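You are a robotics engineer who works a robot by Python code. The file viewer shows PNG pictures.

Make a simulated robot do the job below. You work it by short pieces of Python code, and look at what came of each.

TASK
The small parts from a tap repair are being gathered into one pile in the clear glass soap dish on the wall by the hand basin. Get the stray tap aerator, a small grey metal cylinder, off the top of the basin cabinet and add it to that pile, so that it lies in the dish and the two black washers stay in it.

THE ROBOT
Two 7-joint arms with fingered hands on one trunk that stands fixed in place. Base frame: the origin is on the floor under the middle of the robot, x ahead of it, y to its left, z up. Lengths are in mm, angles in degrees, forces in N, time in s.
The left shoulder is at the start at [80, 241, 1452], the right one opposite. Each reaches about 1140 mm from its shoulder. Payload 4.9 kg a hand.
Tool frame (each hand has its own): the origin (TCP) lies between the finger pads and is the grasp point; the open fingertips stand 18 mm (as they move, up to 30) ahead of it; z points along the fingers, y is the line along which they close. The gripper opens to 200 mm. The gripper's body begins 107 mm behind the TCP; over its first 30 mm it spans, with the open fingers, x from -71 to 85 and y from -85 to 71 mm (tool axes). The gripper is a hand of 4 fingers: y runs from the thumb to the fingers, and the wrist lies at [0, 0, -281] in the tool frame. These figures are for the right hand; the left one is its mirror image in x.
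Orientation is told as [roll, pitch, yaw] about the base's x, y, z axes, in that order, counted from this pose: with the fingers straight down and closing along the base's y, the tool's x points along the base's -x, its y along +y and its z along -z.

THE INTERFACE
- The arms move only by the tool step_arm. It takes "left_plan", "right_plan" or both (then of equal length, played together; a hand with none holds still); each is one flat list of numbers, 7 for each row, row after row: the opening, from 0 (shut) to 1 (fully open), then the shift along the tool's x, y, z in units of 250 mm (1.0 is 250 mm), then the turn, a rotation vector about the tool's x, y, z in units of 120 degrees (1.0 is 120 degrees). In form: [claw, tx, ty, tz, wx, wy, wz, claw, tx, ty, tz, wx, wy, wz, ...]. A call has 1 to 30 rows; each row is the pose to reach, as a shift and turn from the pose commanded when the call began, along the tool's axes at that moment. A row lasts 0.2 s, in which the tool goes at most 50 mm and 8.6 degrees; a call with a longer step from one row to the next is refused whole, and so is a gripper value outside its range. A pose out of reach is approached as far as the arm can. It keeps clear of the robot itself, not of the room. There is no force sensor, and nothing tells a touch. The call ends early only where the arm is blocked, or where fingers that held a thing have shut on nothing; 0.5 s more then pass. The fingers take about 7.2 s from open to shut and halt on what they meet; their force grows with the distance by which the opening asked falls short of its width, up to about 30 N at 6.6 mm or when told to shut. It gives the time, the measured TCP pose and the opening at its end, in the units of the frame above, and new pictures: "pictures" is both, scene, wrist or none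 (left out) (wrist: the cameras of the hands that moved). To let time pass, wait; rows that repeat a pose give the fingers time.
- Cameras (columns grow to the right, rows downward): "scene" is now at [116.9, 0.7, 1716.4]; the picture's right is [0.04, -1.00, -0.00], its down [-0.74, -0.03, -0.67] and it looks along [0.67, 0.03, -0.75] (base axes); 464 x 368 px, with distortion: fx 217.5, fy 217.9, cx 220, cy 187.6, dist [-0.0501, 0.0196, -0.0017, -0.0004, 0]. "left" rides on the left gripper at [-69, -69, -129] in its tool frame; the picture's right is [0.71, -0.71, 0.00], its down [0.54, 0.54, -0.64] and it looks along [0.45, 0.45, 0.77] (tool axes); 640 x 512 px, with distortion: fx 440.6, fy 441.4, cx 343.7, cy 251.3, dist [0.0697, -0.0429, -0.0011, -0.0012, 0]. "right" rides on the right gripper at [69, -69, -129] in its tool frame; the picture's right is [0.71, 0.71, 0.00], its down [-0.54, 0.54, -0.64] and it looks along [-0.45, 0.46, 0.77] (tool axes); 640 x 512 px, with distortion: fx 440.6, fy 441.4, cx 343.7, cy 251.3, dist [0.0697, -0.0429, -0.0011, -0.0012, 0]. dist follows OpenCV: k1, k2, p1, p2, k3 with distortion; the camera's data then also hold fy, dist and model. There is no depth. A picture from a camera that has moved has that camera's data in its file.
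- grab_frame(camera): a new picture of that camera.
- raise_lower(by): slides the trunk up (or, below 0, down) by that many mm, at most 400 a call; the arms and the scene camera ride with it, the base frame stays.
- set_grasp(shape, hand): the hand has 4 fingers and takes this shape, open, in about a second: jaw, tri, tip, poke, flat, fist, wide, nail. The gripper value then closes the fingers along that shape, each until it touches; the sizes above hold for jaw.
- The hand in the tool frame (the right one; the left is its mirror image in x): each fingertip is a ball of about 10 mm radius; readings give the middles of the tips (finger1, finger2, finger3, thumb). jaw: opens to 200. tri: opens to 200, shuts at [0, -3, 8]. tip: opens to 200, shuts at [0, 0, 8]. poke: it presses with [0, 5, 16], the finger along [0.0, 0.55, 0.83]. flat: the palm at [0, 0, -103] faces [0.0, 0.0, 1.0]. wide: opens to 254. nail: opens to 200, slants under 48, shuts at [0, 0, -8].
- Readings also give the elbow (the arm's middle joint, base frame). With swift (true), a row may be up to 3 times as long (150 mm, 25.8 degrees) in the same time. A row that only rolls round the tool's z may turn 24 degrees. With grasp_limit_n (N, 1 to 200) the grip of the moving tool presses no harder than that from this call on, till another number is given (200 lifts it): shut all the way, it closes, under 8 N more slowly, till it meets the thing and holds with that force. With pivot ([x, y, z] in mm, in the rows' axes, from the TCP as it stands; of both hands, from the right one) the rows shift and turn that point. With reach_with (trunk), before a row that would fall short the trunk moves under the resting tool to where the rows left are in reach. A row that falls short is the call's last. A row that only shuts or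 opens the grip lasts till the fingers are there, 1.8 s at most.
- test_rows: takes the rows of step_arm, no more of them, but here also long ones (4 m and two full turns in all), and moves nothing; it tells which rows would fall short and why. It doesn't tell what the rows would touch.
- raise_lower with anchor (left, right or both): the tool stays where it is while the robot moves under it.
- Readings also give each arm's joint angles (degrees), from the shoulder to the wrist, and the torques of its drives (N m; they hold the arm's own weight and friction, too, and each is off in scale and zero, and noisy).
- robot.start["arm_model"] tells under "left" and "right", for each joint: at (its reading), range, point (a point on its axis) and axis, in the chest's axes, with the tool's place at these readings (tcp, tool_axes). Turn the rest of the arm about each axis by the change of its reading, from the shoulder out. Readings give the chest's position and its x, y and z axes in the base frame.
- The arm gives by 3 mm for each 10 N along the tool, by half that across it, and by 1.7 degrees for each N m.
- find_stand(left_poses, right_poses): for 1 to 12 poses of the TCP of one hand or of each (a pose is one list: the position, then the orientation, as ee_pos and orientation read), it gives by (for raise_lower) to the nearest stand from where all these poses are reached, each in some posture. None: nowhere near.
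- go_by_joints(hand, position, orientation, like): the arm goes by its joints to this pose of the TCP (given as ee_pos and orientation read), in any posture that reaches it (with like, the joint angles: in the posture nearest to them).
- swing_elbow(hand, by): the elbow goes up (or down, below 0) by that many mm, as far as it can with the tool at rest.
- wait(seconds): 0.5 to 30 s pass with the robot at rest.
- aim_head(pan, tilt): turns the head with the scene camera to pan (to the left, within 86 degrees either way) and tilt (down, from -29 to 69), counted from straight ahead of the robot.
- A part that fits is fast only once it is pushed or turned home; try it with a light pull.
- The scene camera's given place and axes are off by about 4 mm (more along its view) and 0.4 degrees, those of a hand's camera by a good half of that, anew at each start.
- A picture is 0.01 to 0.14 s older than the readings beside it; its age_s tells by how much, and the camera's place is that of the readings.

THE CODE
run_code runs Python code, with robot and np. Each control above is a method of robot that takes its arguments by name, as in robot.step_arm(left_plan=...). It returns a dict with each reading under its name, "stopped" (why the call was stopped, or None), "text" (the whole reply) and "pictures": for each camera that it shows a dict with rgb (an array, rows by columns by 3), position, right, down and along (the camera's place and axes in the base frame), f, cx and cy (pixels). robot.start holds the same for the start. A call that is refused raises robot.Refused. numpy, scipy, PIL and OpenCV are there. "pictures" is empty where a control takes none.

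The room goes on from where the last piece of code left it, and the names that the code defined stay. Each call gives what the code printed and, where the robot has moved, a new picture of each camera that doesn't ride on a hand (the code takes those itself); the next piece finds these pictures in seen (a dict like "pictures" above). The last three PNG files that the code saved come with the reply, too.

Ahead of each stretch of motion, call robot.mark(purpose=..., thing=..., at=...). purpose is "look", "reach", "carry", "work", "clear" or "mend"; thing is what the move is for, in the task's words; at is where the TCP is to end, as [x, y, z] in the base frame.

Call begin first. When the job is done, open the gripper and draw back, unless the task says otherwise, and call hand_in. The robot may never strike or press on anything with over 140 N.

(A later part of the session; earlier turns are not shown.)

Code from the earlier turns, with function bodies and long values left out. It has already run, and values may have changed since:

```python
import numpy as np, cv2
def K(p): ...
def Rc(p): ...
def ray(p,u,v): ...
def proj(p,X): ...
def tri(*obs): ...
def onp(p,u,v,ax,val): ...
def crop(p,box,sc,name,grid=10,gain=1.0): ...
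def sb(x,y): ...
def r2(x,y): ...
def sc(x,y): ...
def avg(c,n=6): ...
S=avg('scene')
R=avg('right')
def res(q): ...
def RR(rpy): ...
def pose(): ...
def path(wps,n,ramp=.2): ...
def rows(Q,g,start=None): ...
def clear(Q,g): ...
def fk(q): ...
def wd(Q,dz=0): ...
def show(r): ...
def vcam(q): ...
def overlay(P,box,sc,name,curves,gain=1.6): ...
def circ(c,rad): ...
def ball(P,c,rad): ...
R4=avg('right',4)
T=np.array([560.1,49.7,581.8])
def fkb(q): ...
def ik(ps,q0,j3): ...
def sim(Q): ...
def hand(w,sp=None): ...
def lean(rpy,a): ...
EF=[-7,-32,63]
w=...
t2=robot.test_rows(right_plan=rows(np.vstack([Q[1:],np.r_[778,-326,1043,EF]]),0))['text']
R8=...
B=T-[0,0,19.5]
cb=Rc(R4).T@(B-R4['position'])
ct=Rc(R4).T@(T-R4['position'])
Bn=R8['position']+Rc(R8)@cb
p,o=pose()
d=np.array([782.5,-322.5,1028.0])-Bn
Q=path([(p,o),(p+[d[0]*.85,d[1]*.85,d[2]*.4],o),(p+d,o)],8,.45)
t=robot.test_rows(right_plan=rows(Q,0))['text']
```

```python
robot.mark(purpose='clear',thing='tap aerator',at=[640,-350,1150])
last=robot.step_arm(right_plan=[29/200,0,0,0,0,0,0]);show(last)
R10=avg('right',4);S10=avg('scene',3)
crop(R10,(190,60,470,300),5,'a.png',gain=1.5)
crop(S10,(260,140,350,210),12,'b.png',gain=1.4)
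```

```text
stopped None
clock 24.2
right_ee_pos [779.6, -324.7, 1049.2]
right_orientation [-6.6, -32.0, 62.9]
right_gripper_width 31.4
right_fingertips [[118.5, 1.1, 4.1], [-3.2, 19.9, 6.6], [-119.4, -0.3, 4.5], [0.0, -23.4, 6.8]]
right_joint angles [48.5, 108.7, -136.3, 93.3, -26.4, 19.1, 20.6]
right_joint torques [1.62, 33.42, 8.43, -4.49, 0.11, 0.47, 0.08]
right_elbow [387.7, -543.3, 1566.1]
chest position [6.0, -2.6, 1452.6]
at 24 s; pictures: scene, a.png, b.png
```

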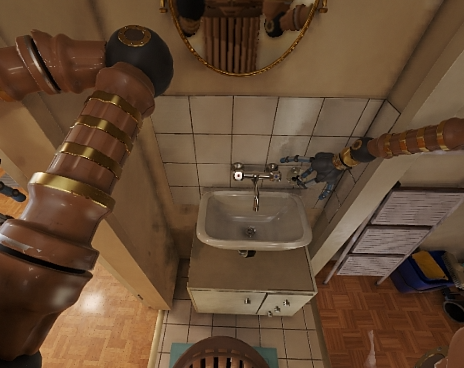

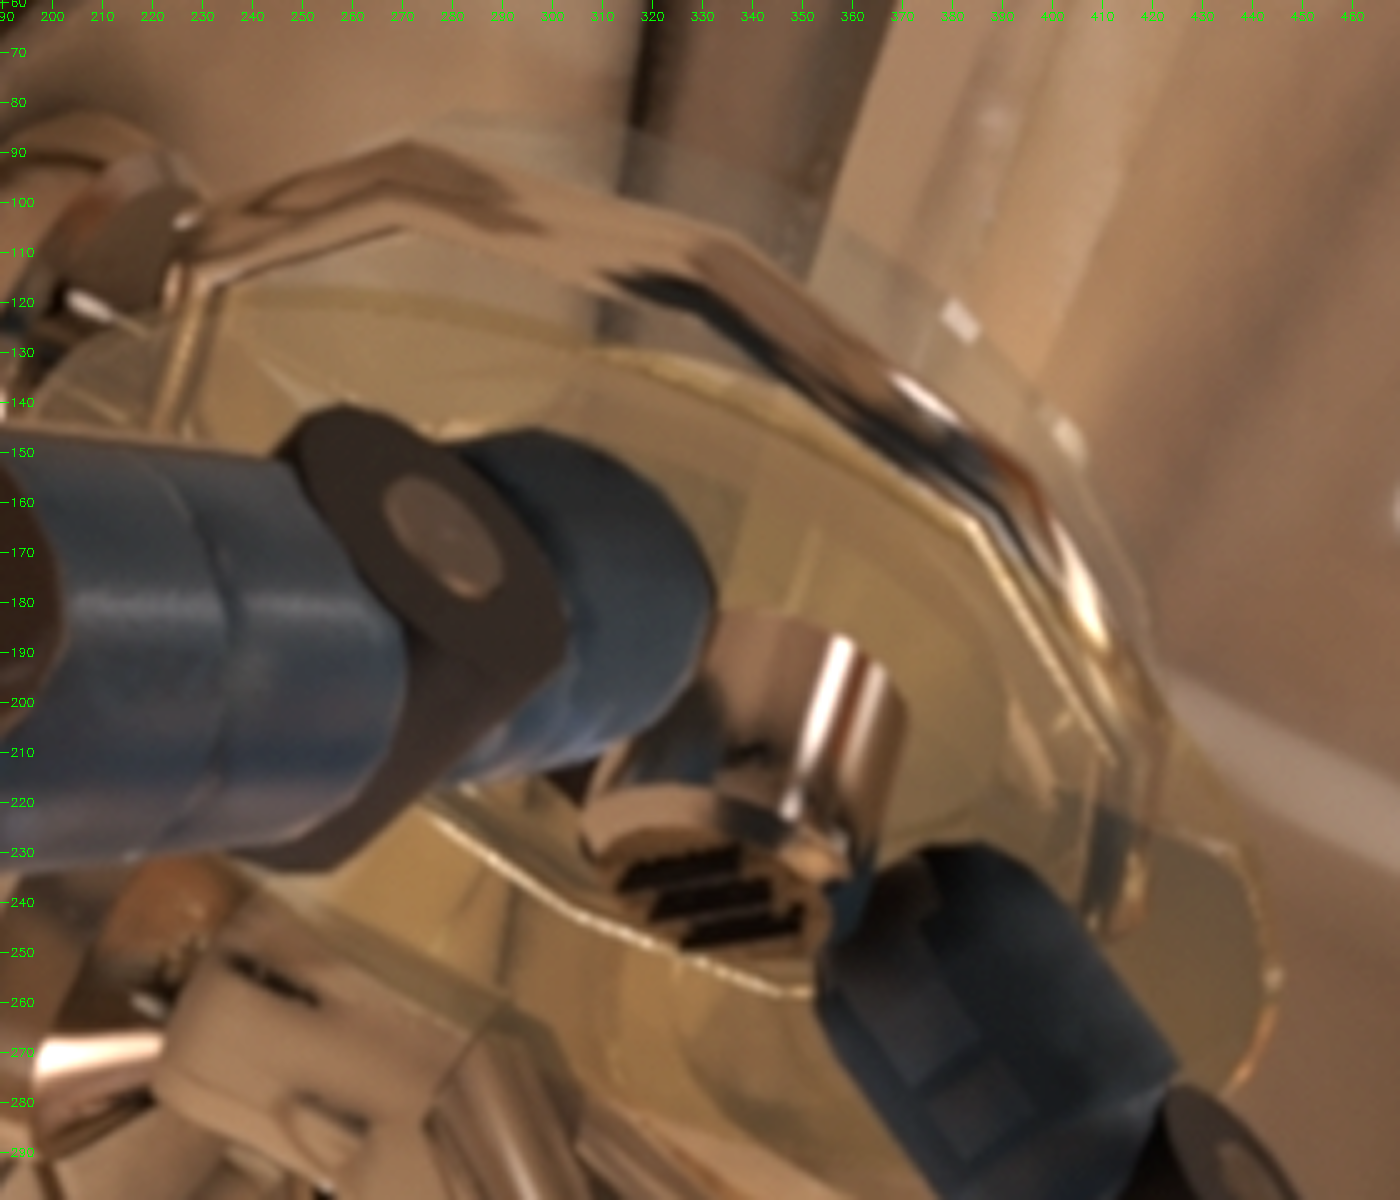

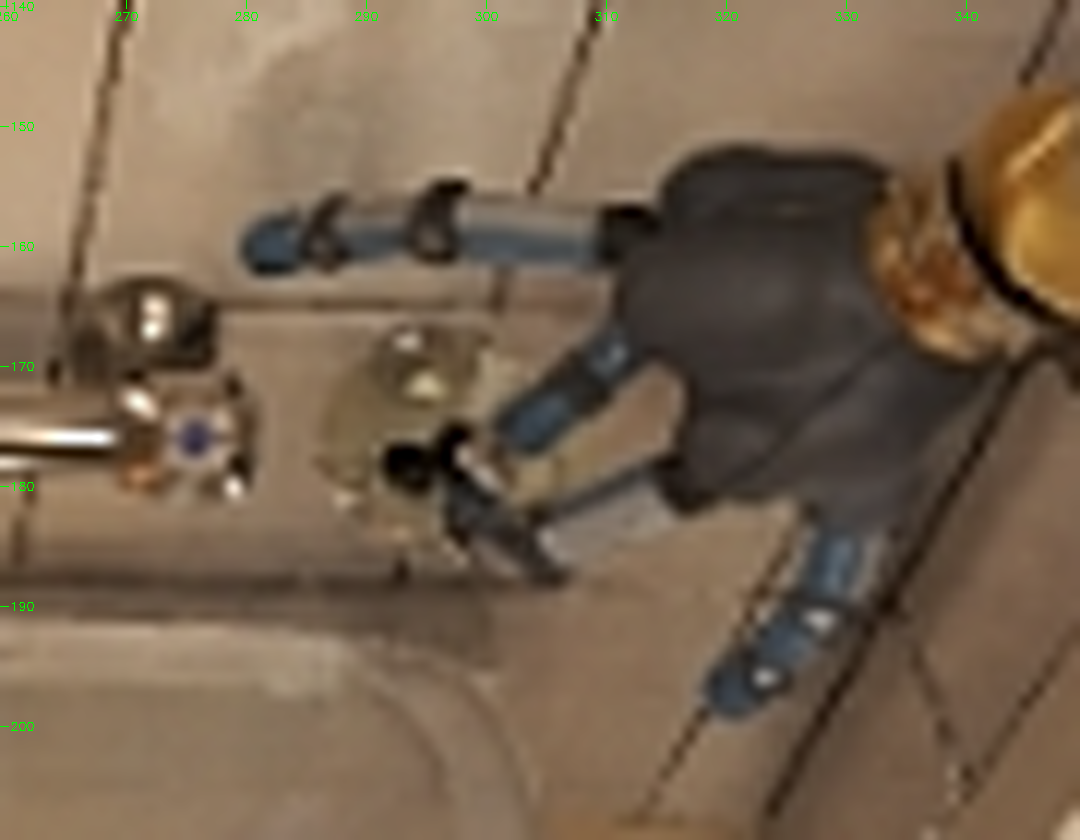

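```python
p,o=pose()
Q=np.array([np.r_[p+d,o] for d in([0,0,1.5],[0,0,3.5],[0,0,6],[0,0,9],[0,0,13],[0,0,19],[-1,0,27],[-3,-1,36],[-7,-3,44])])
last=robot.step_arm(right_plan=rows(Q,[29,29,29,29,33,33,33,33,33]));show(last)
R11=avg('right',4);S11=avg('scene',3)
crop(R11,(180,0,460,240),5,'a.png',gain=1.5)
overlay(R11,(180,0,460,240),4,'b.png',[(circ([793.8,-309.4,1043.2],52),(0,255,0)),(circ([793.8,-309.4,1026],28),(255,0,0))],gain=1.5)
crop(S11,(260,140,350,210),12,'c.png',gain=1.4)
```

```text
stopped None
clock 26.6
right_ee_pos [771.9, -329.5, 1092.2]
right_orientation [-6.8, -31.9, 62.9]
right_gripper_width 33.7
right_fingertips [[145.5, 0.2, -13.0], [-0.2, 25.5, 8.4], [-145.7, 0.1, -12.7], [-0.5, -26.7, 7.7]]
right_joint angles [52.3, 111.4, -131.5, 96.5, -33.6, 21.9, 28.0]
right_joint torques [1.64, 34.48, 12.0, -6.28, 0.47, -0.48, 0.15]
right_elbow [363.6, -560.3, 1589.2]
chest position [6.9, -1.6, 1450.9]
at 27 s; pictures: scene, a.png, b.png, c.png
```

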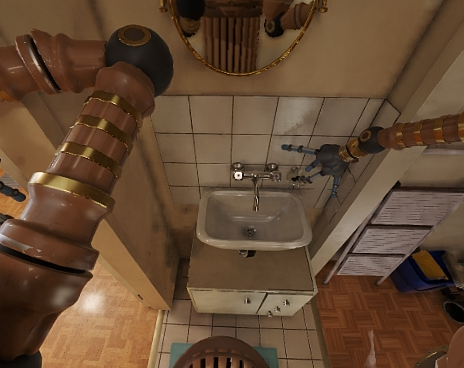

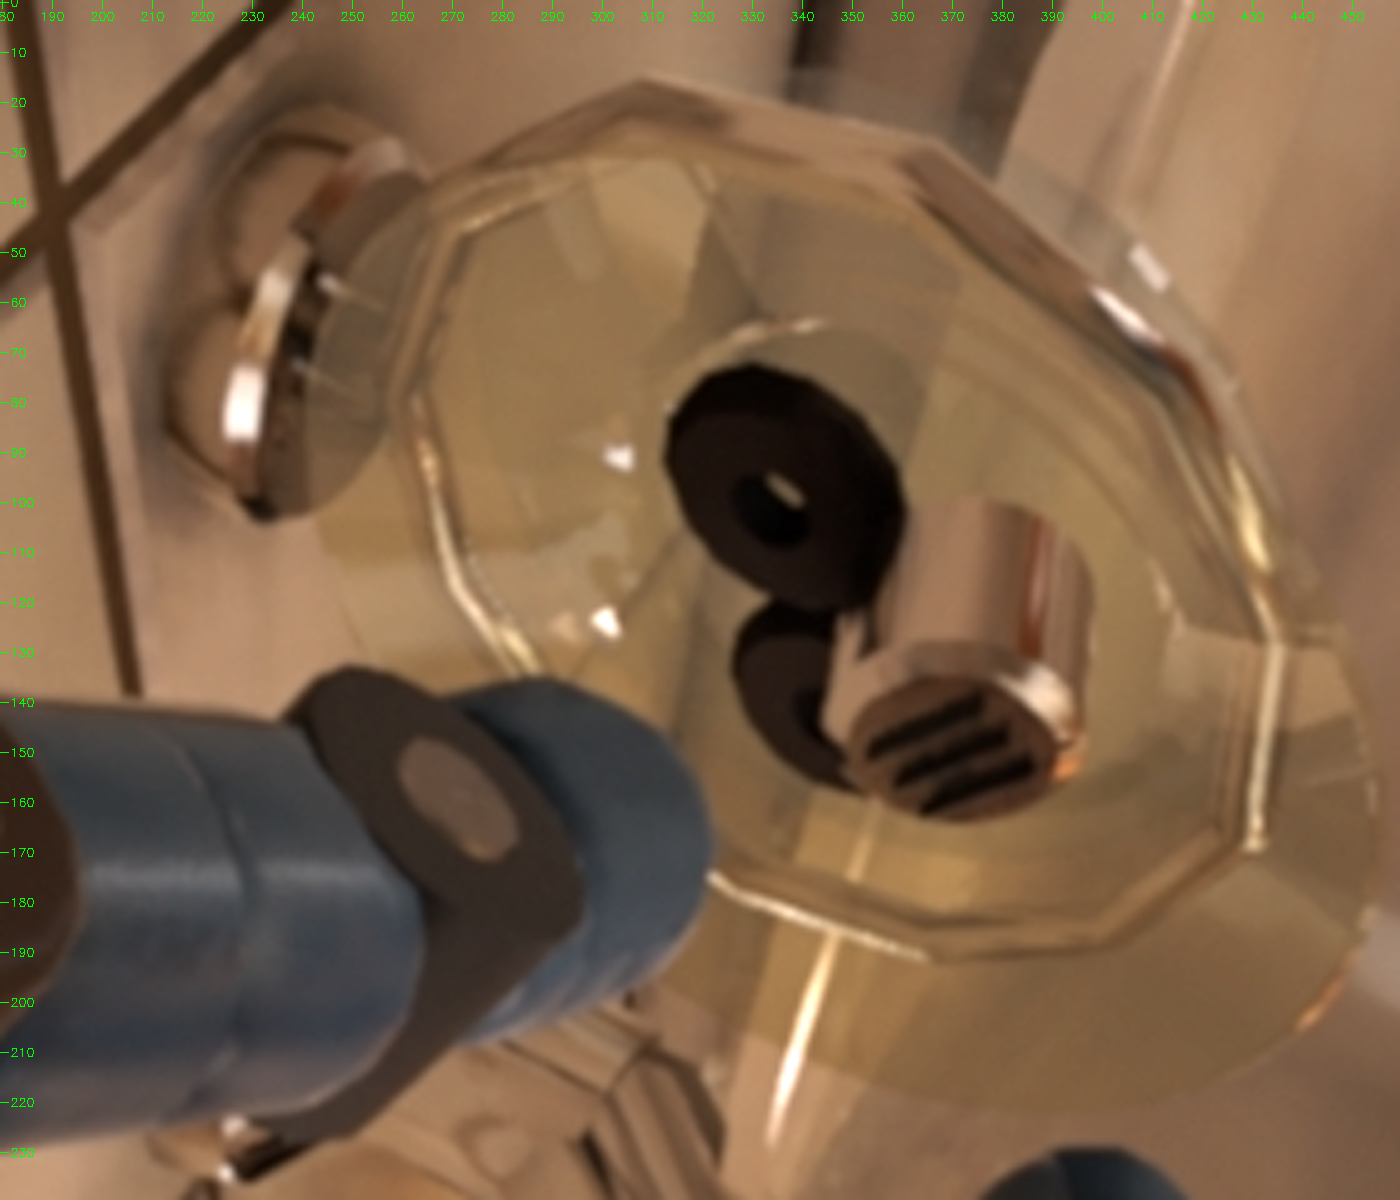

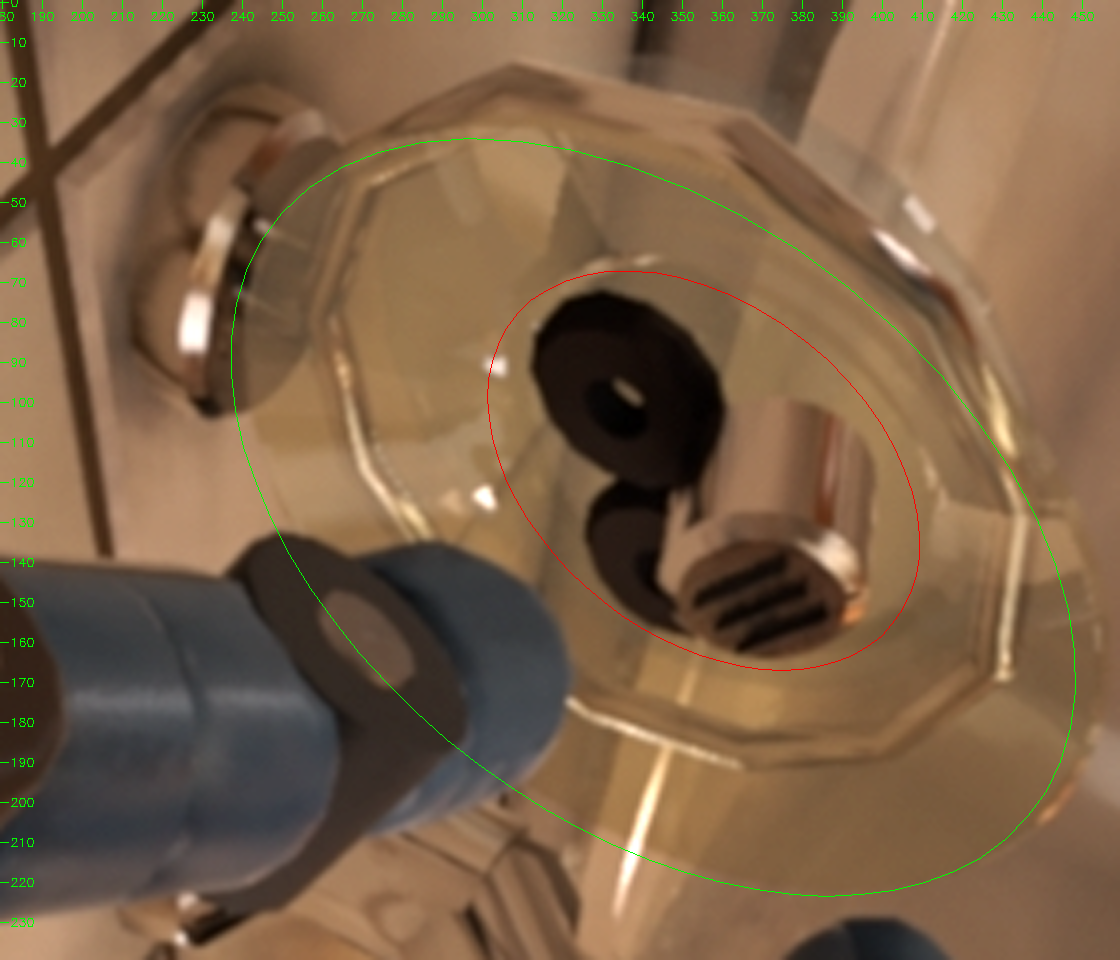

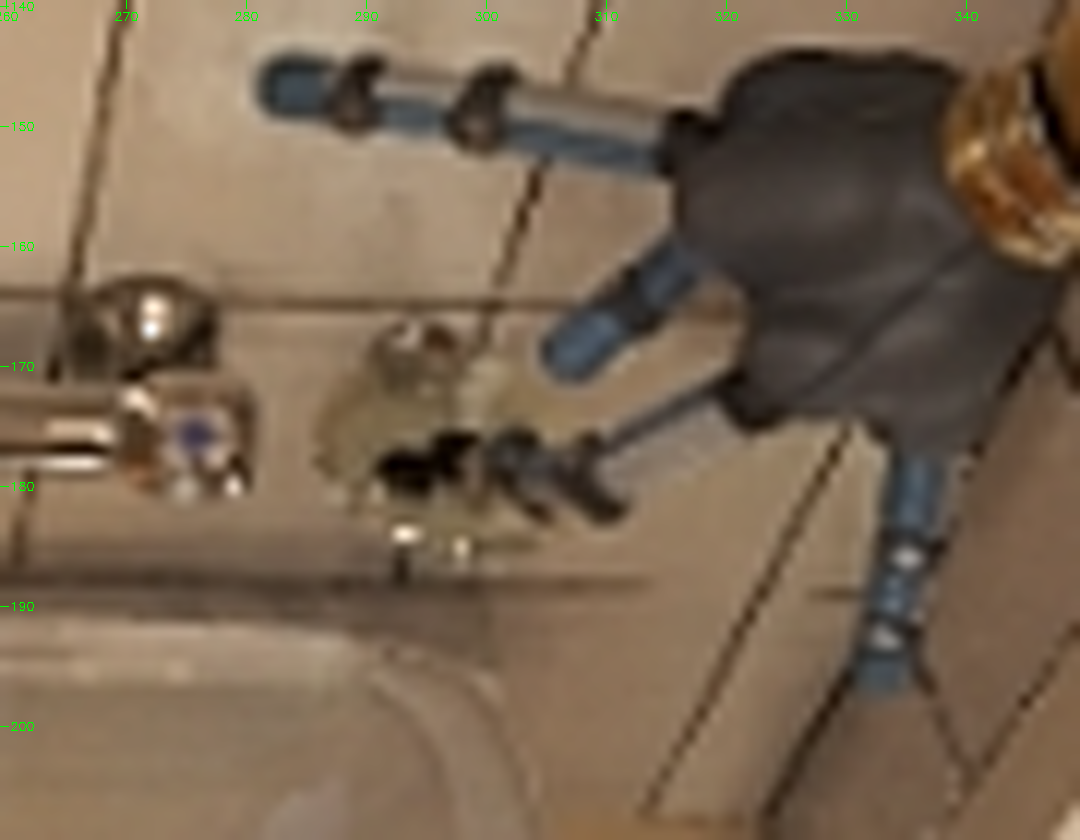

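```python
p,o=pose()
Q=path([(p,o),([730,-338,1118],o),([635,-345,1135],o)],11,.35)
g=33+5.5*np.arange(1,12)
print(clear(Q,g));t=robot.test_rows(right_plan=rows(Q,g))['text'];print(t)
if t.startswith('every'):
    robot.mark(purpose='clear',thing='tap aerator',at=[635,-345,1135])
    last=robot.step_arm(right_plan=rows(Q,g));show(last)
    R12=avg('right',4);S12=avg('scene',4)
    crop(R12,(0,0,640,512),2,'a.png',grid=40,gain=1.4)
    crop(S12,(170,140,350,330),6,'b.png',gain=1.4)
```

```text
{'cab': (458, 'f1', 0), 'basin': (138, 'f1', 0), 'bowl': (233, 'f1', 0), 'wall': (25, 'f3', 0), 'stub': (30, 'cam', 5), 'lwall': (576, 'f3', 0), 'tap': (72, 'f3', 0), 'spout': (164, 'f3', 0), 'dish': (25, 'aer', 0), 'tap2': (84, 'aer', 0)}
every row is in reach
right fingertips at the last pose, as now bent (base frame): [[573.0, -460.0, 1067.0], [615.0, -327.0, 1124.0], [686.0, -239.0, 1222.0], [659.0, -354.0, 1130.0]]
stopped None
clock 29.2
right_ee_pos [635.5, -344.4, 1135.3]
right_orientation [-6.7, -32.0, 62.8]
right_gripper_width 93.3
right_fingertips [[145.5, 0.2, -13.0], [0.2, 55.7, 7.6], [-145.7, 0.1, -12.7], [-0.4, -56.6, 8.1]]
right_joint angles [73.6, 111.8, -117.9, 118.8, -65.4, 24.9, 53.2]
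right_joint torques [0.03, 28.5, 13.4, -4.1, 0.37, -0.71, 0.19]
right_elbow [233.5, -632.9, 1600.8]
chest position [5.8, -1.4, 1451.7]
at 29 s; pictures: scene, a.png, b.png
```

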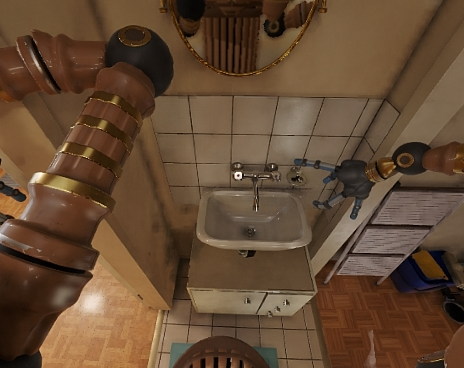

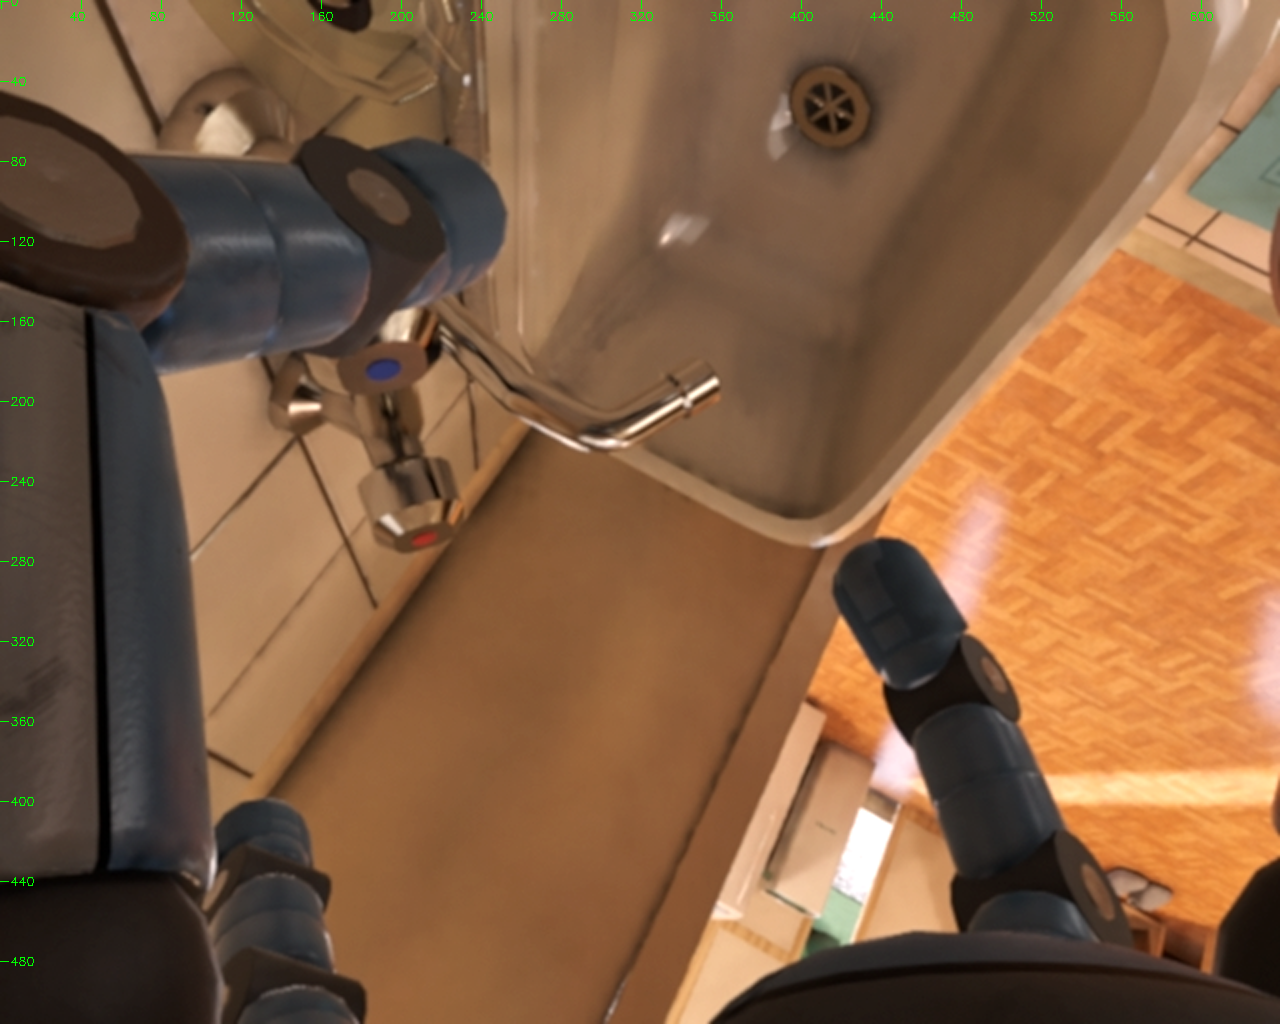

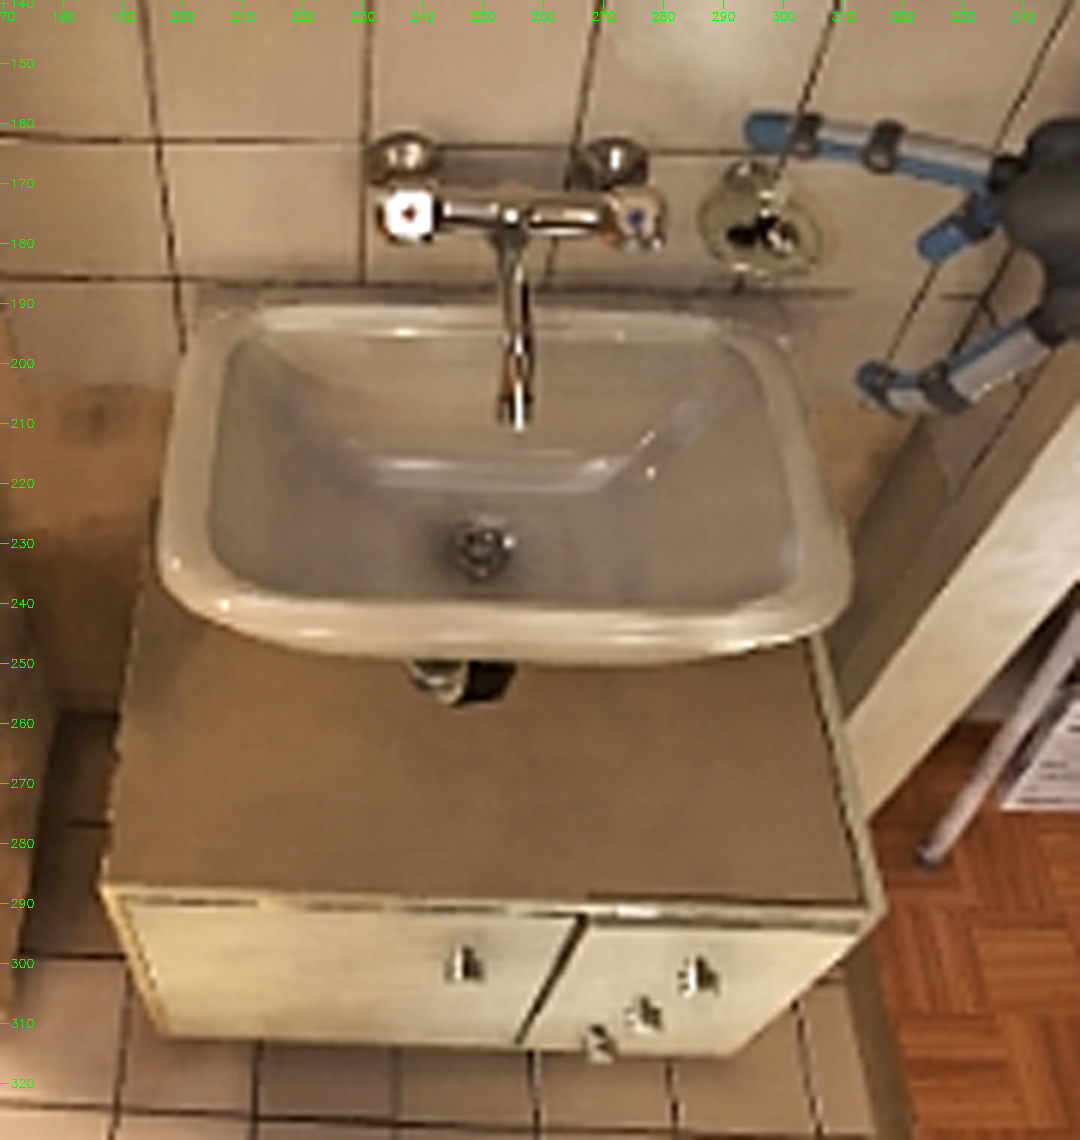

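Request:
hand_in()

```text
Handed in.
```

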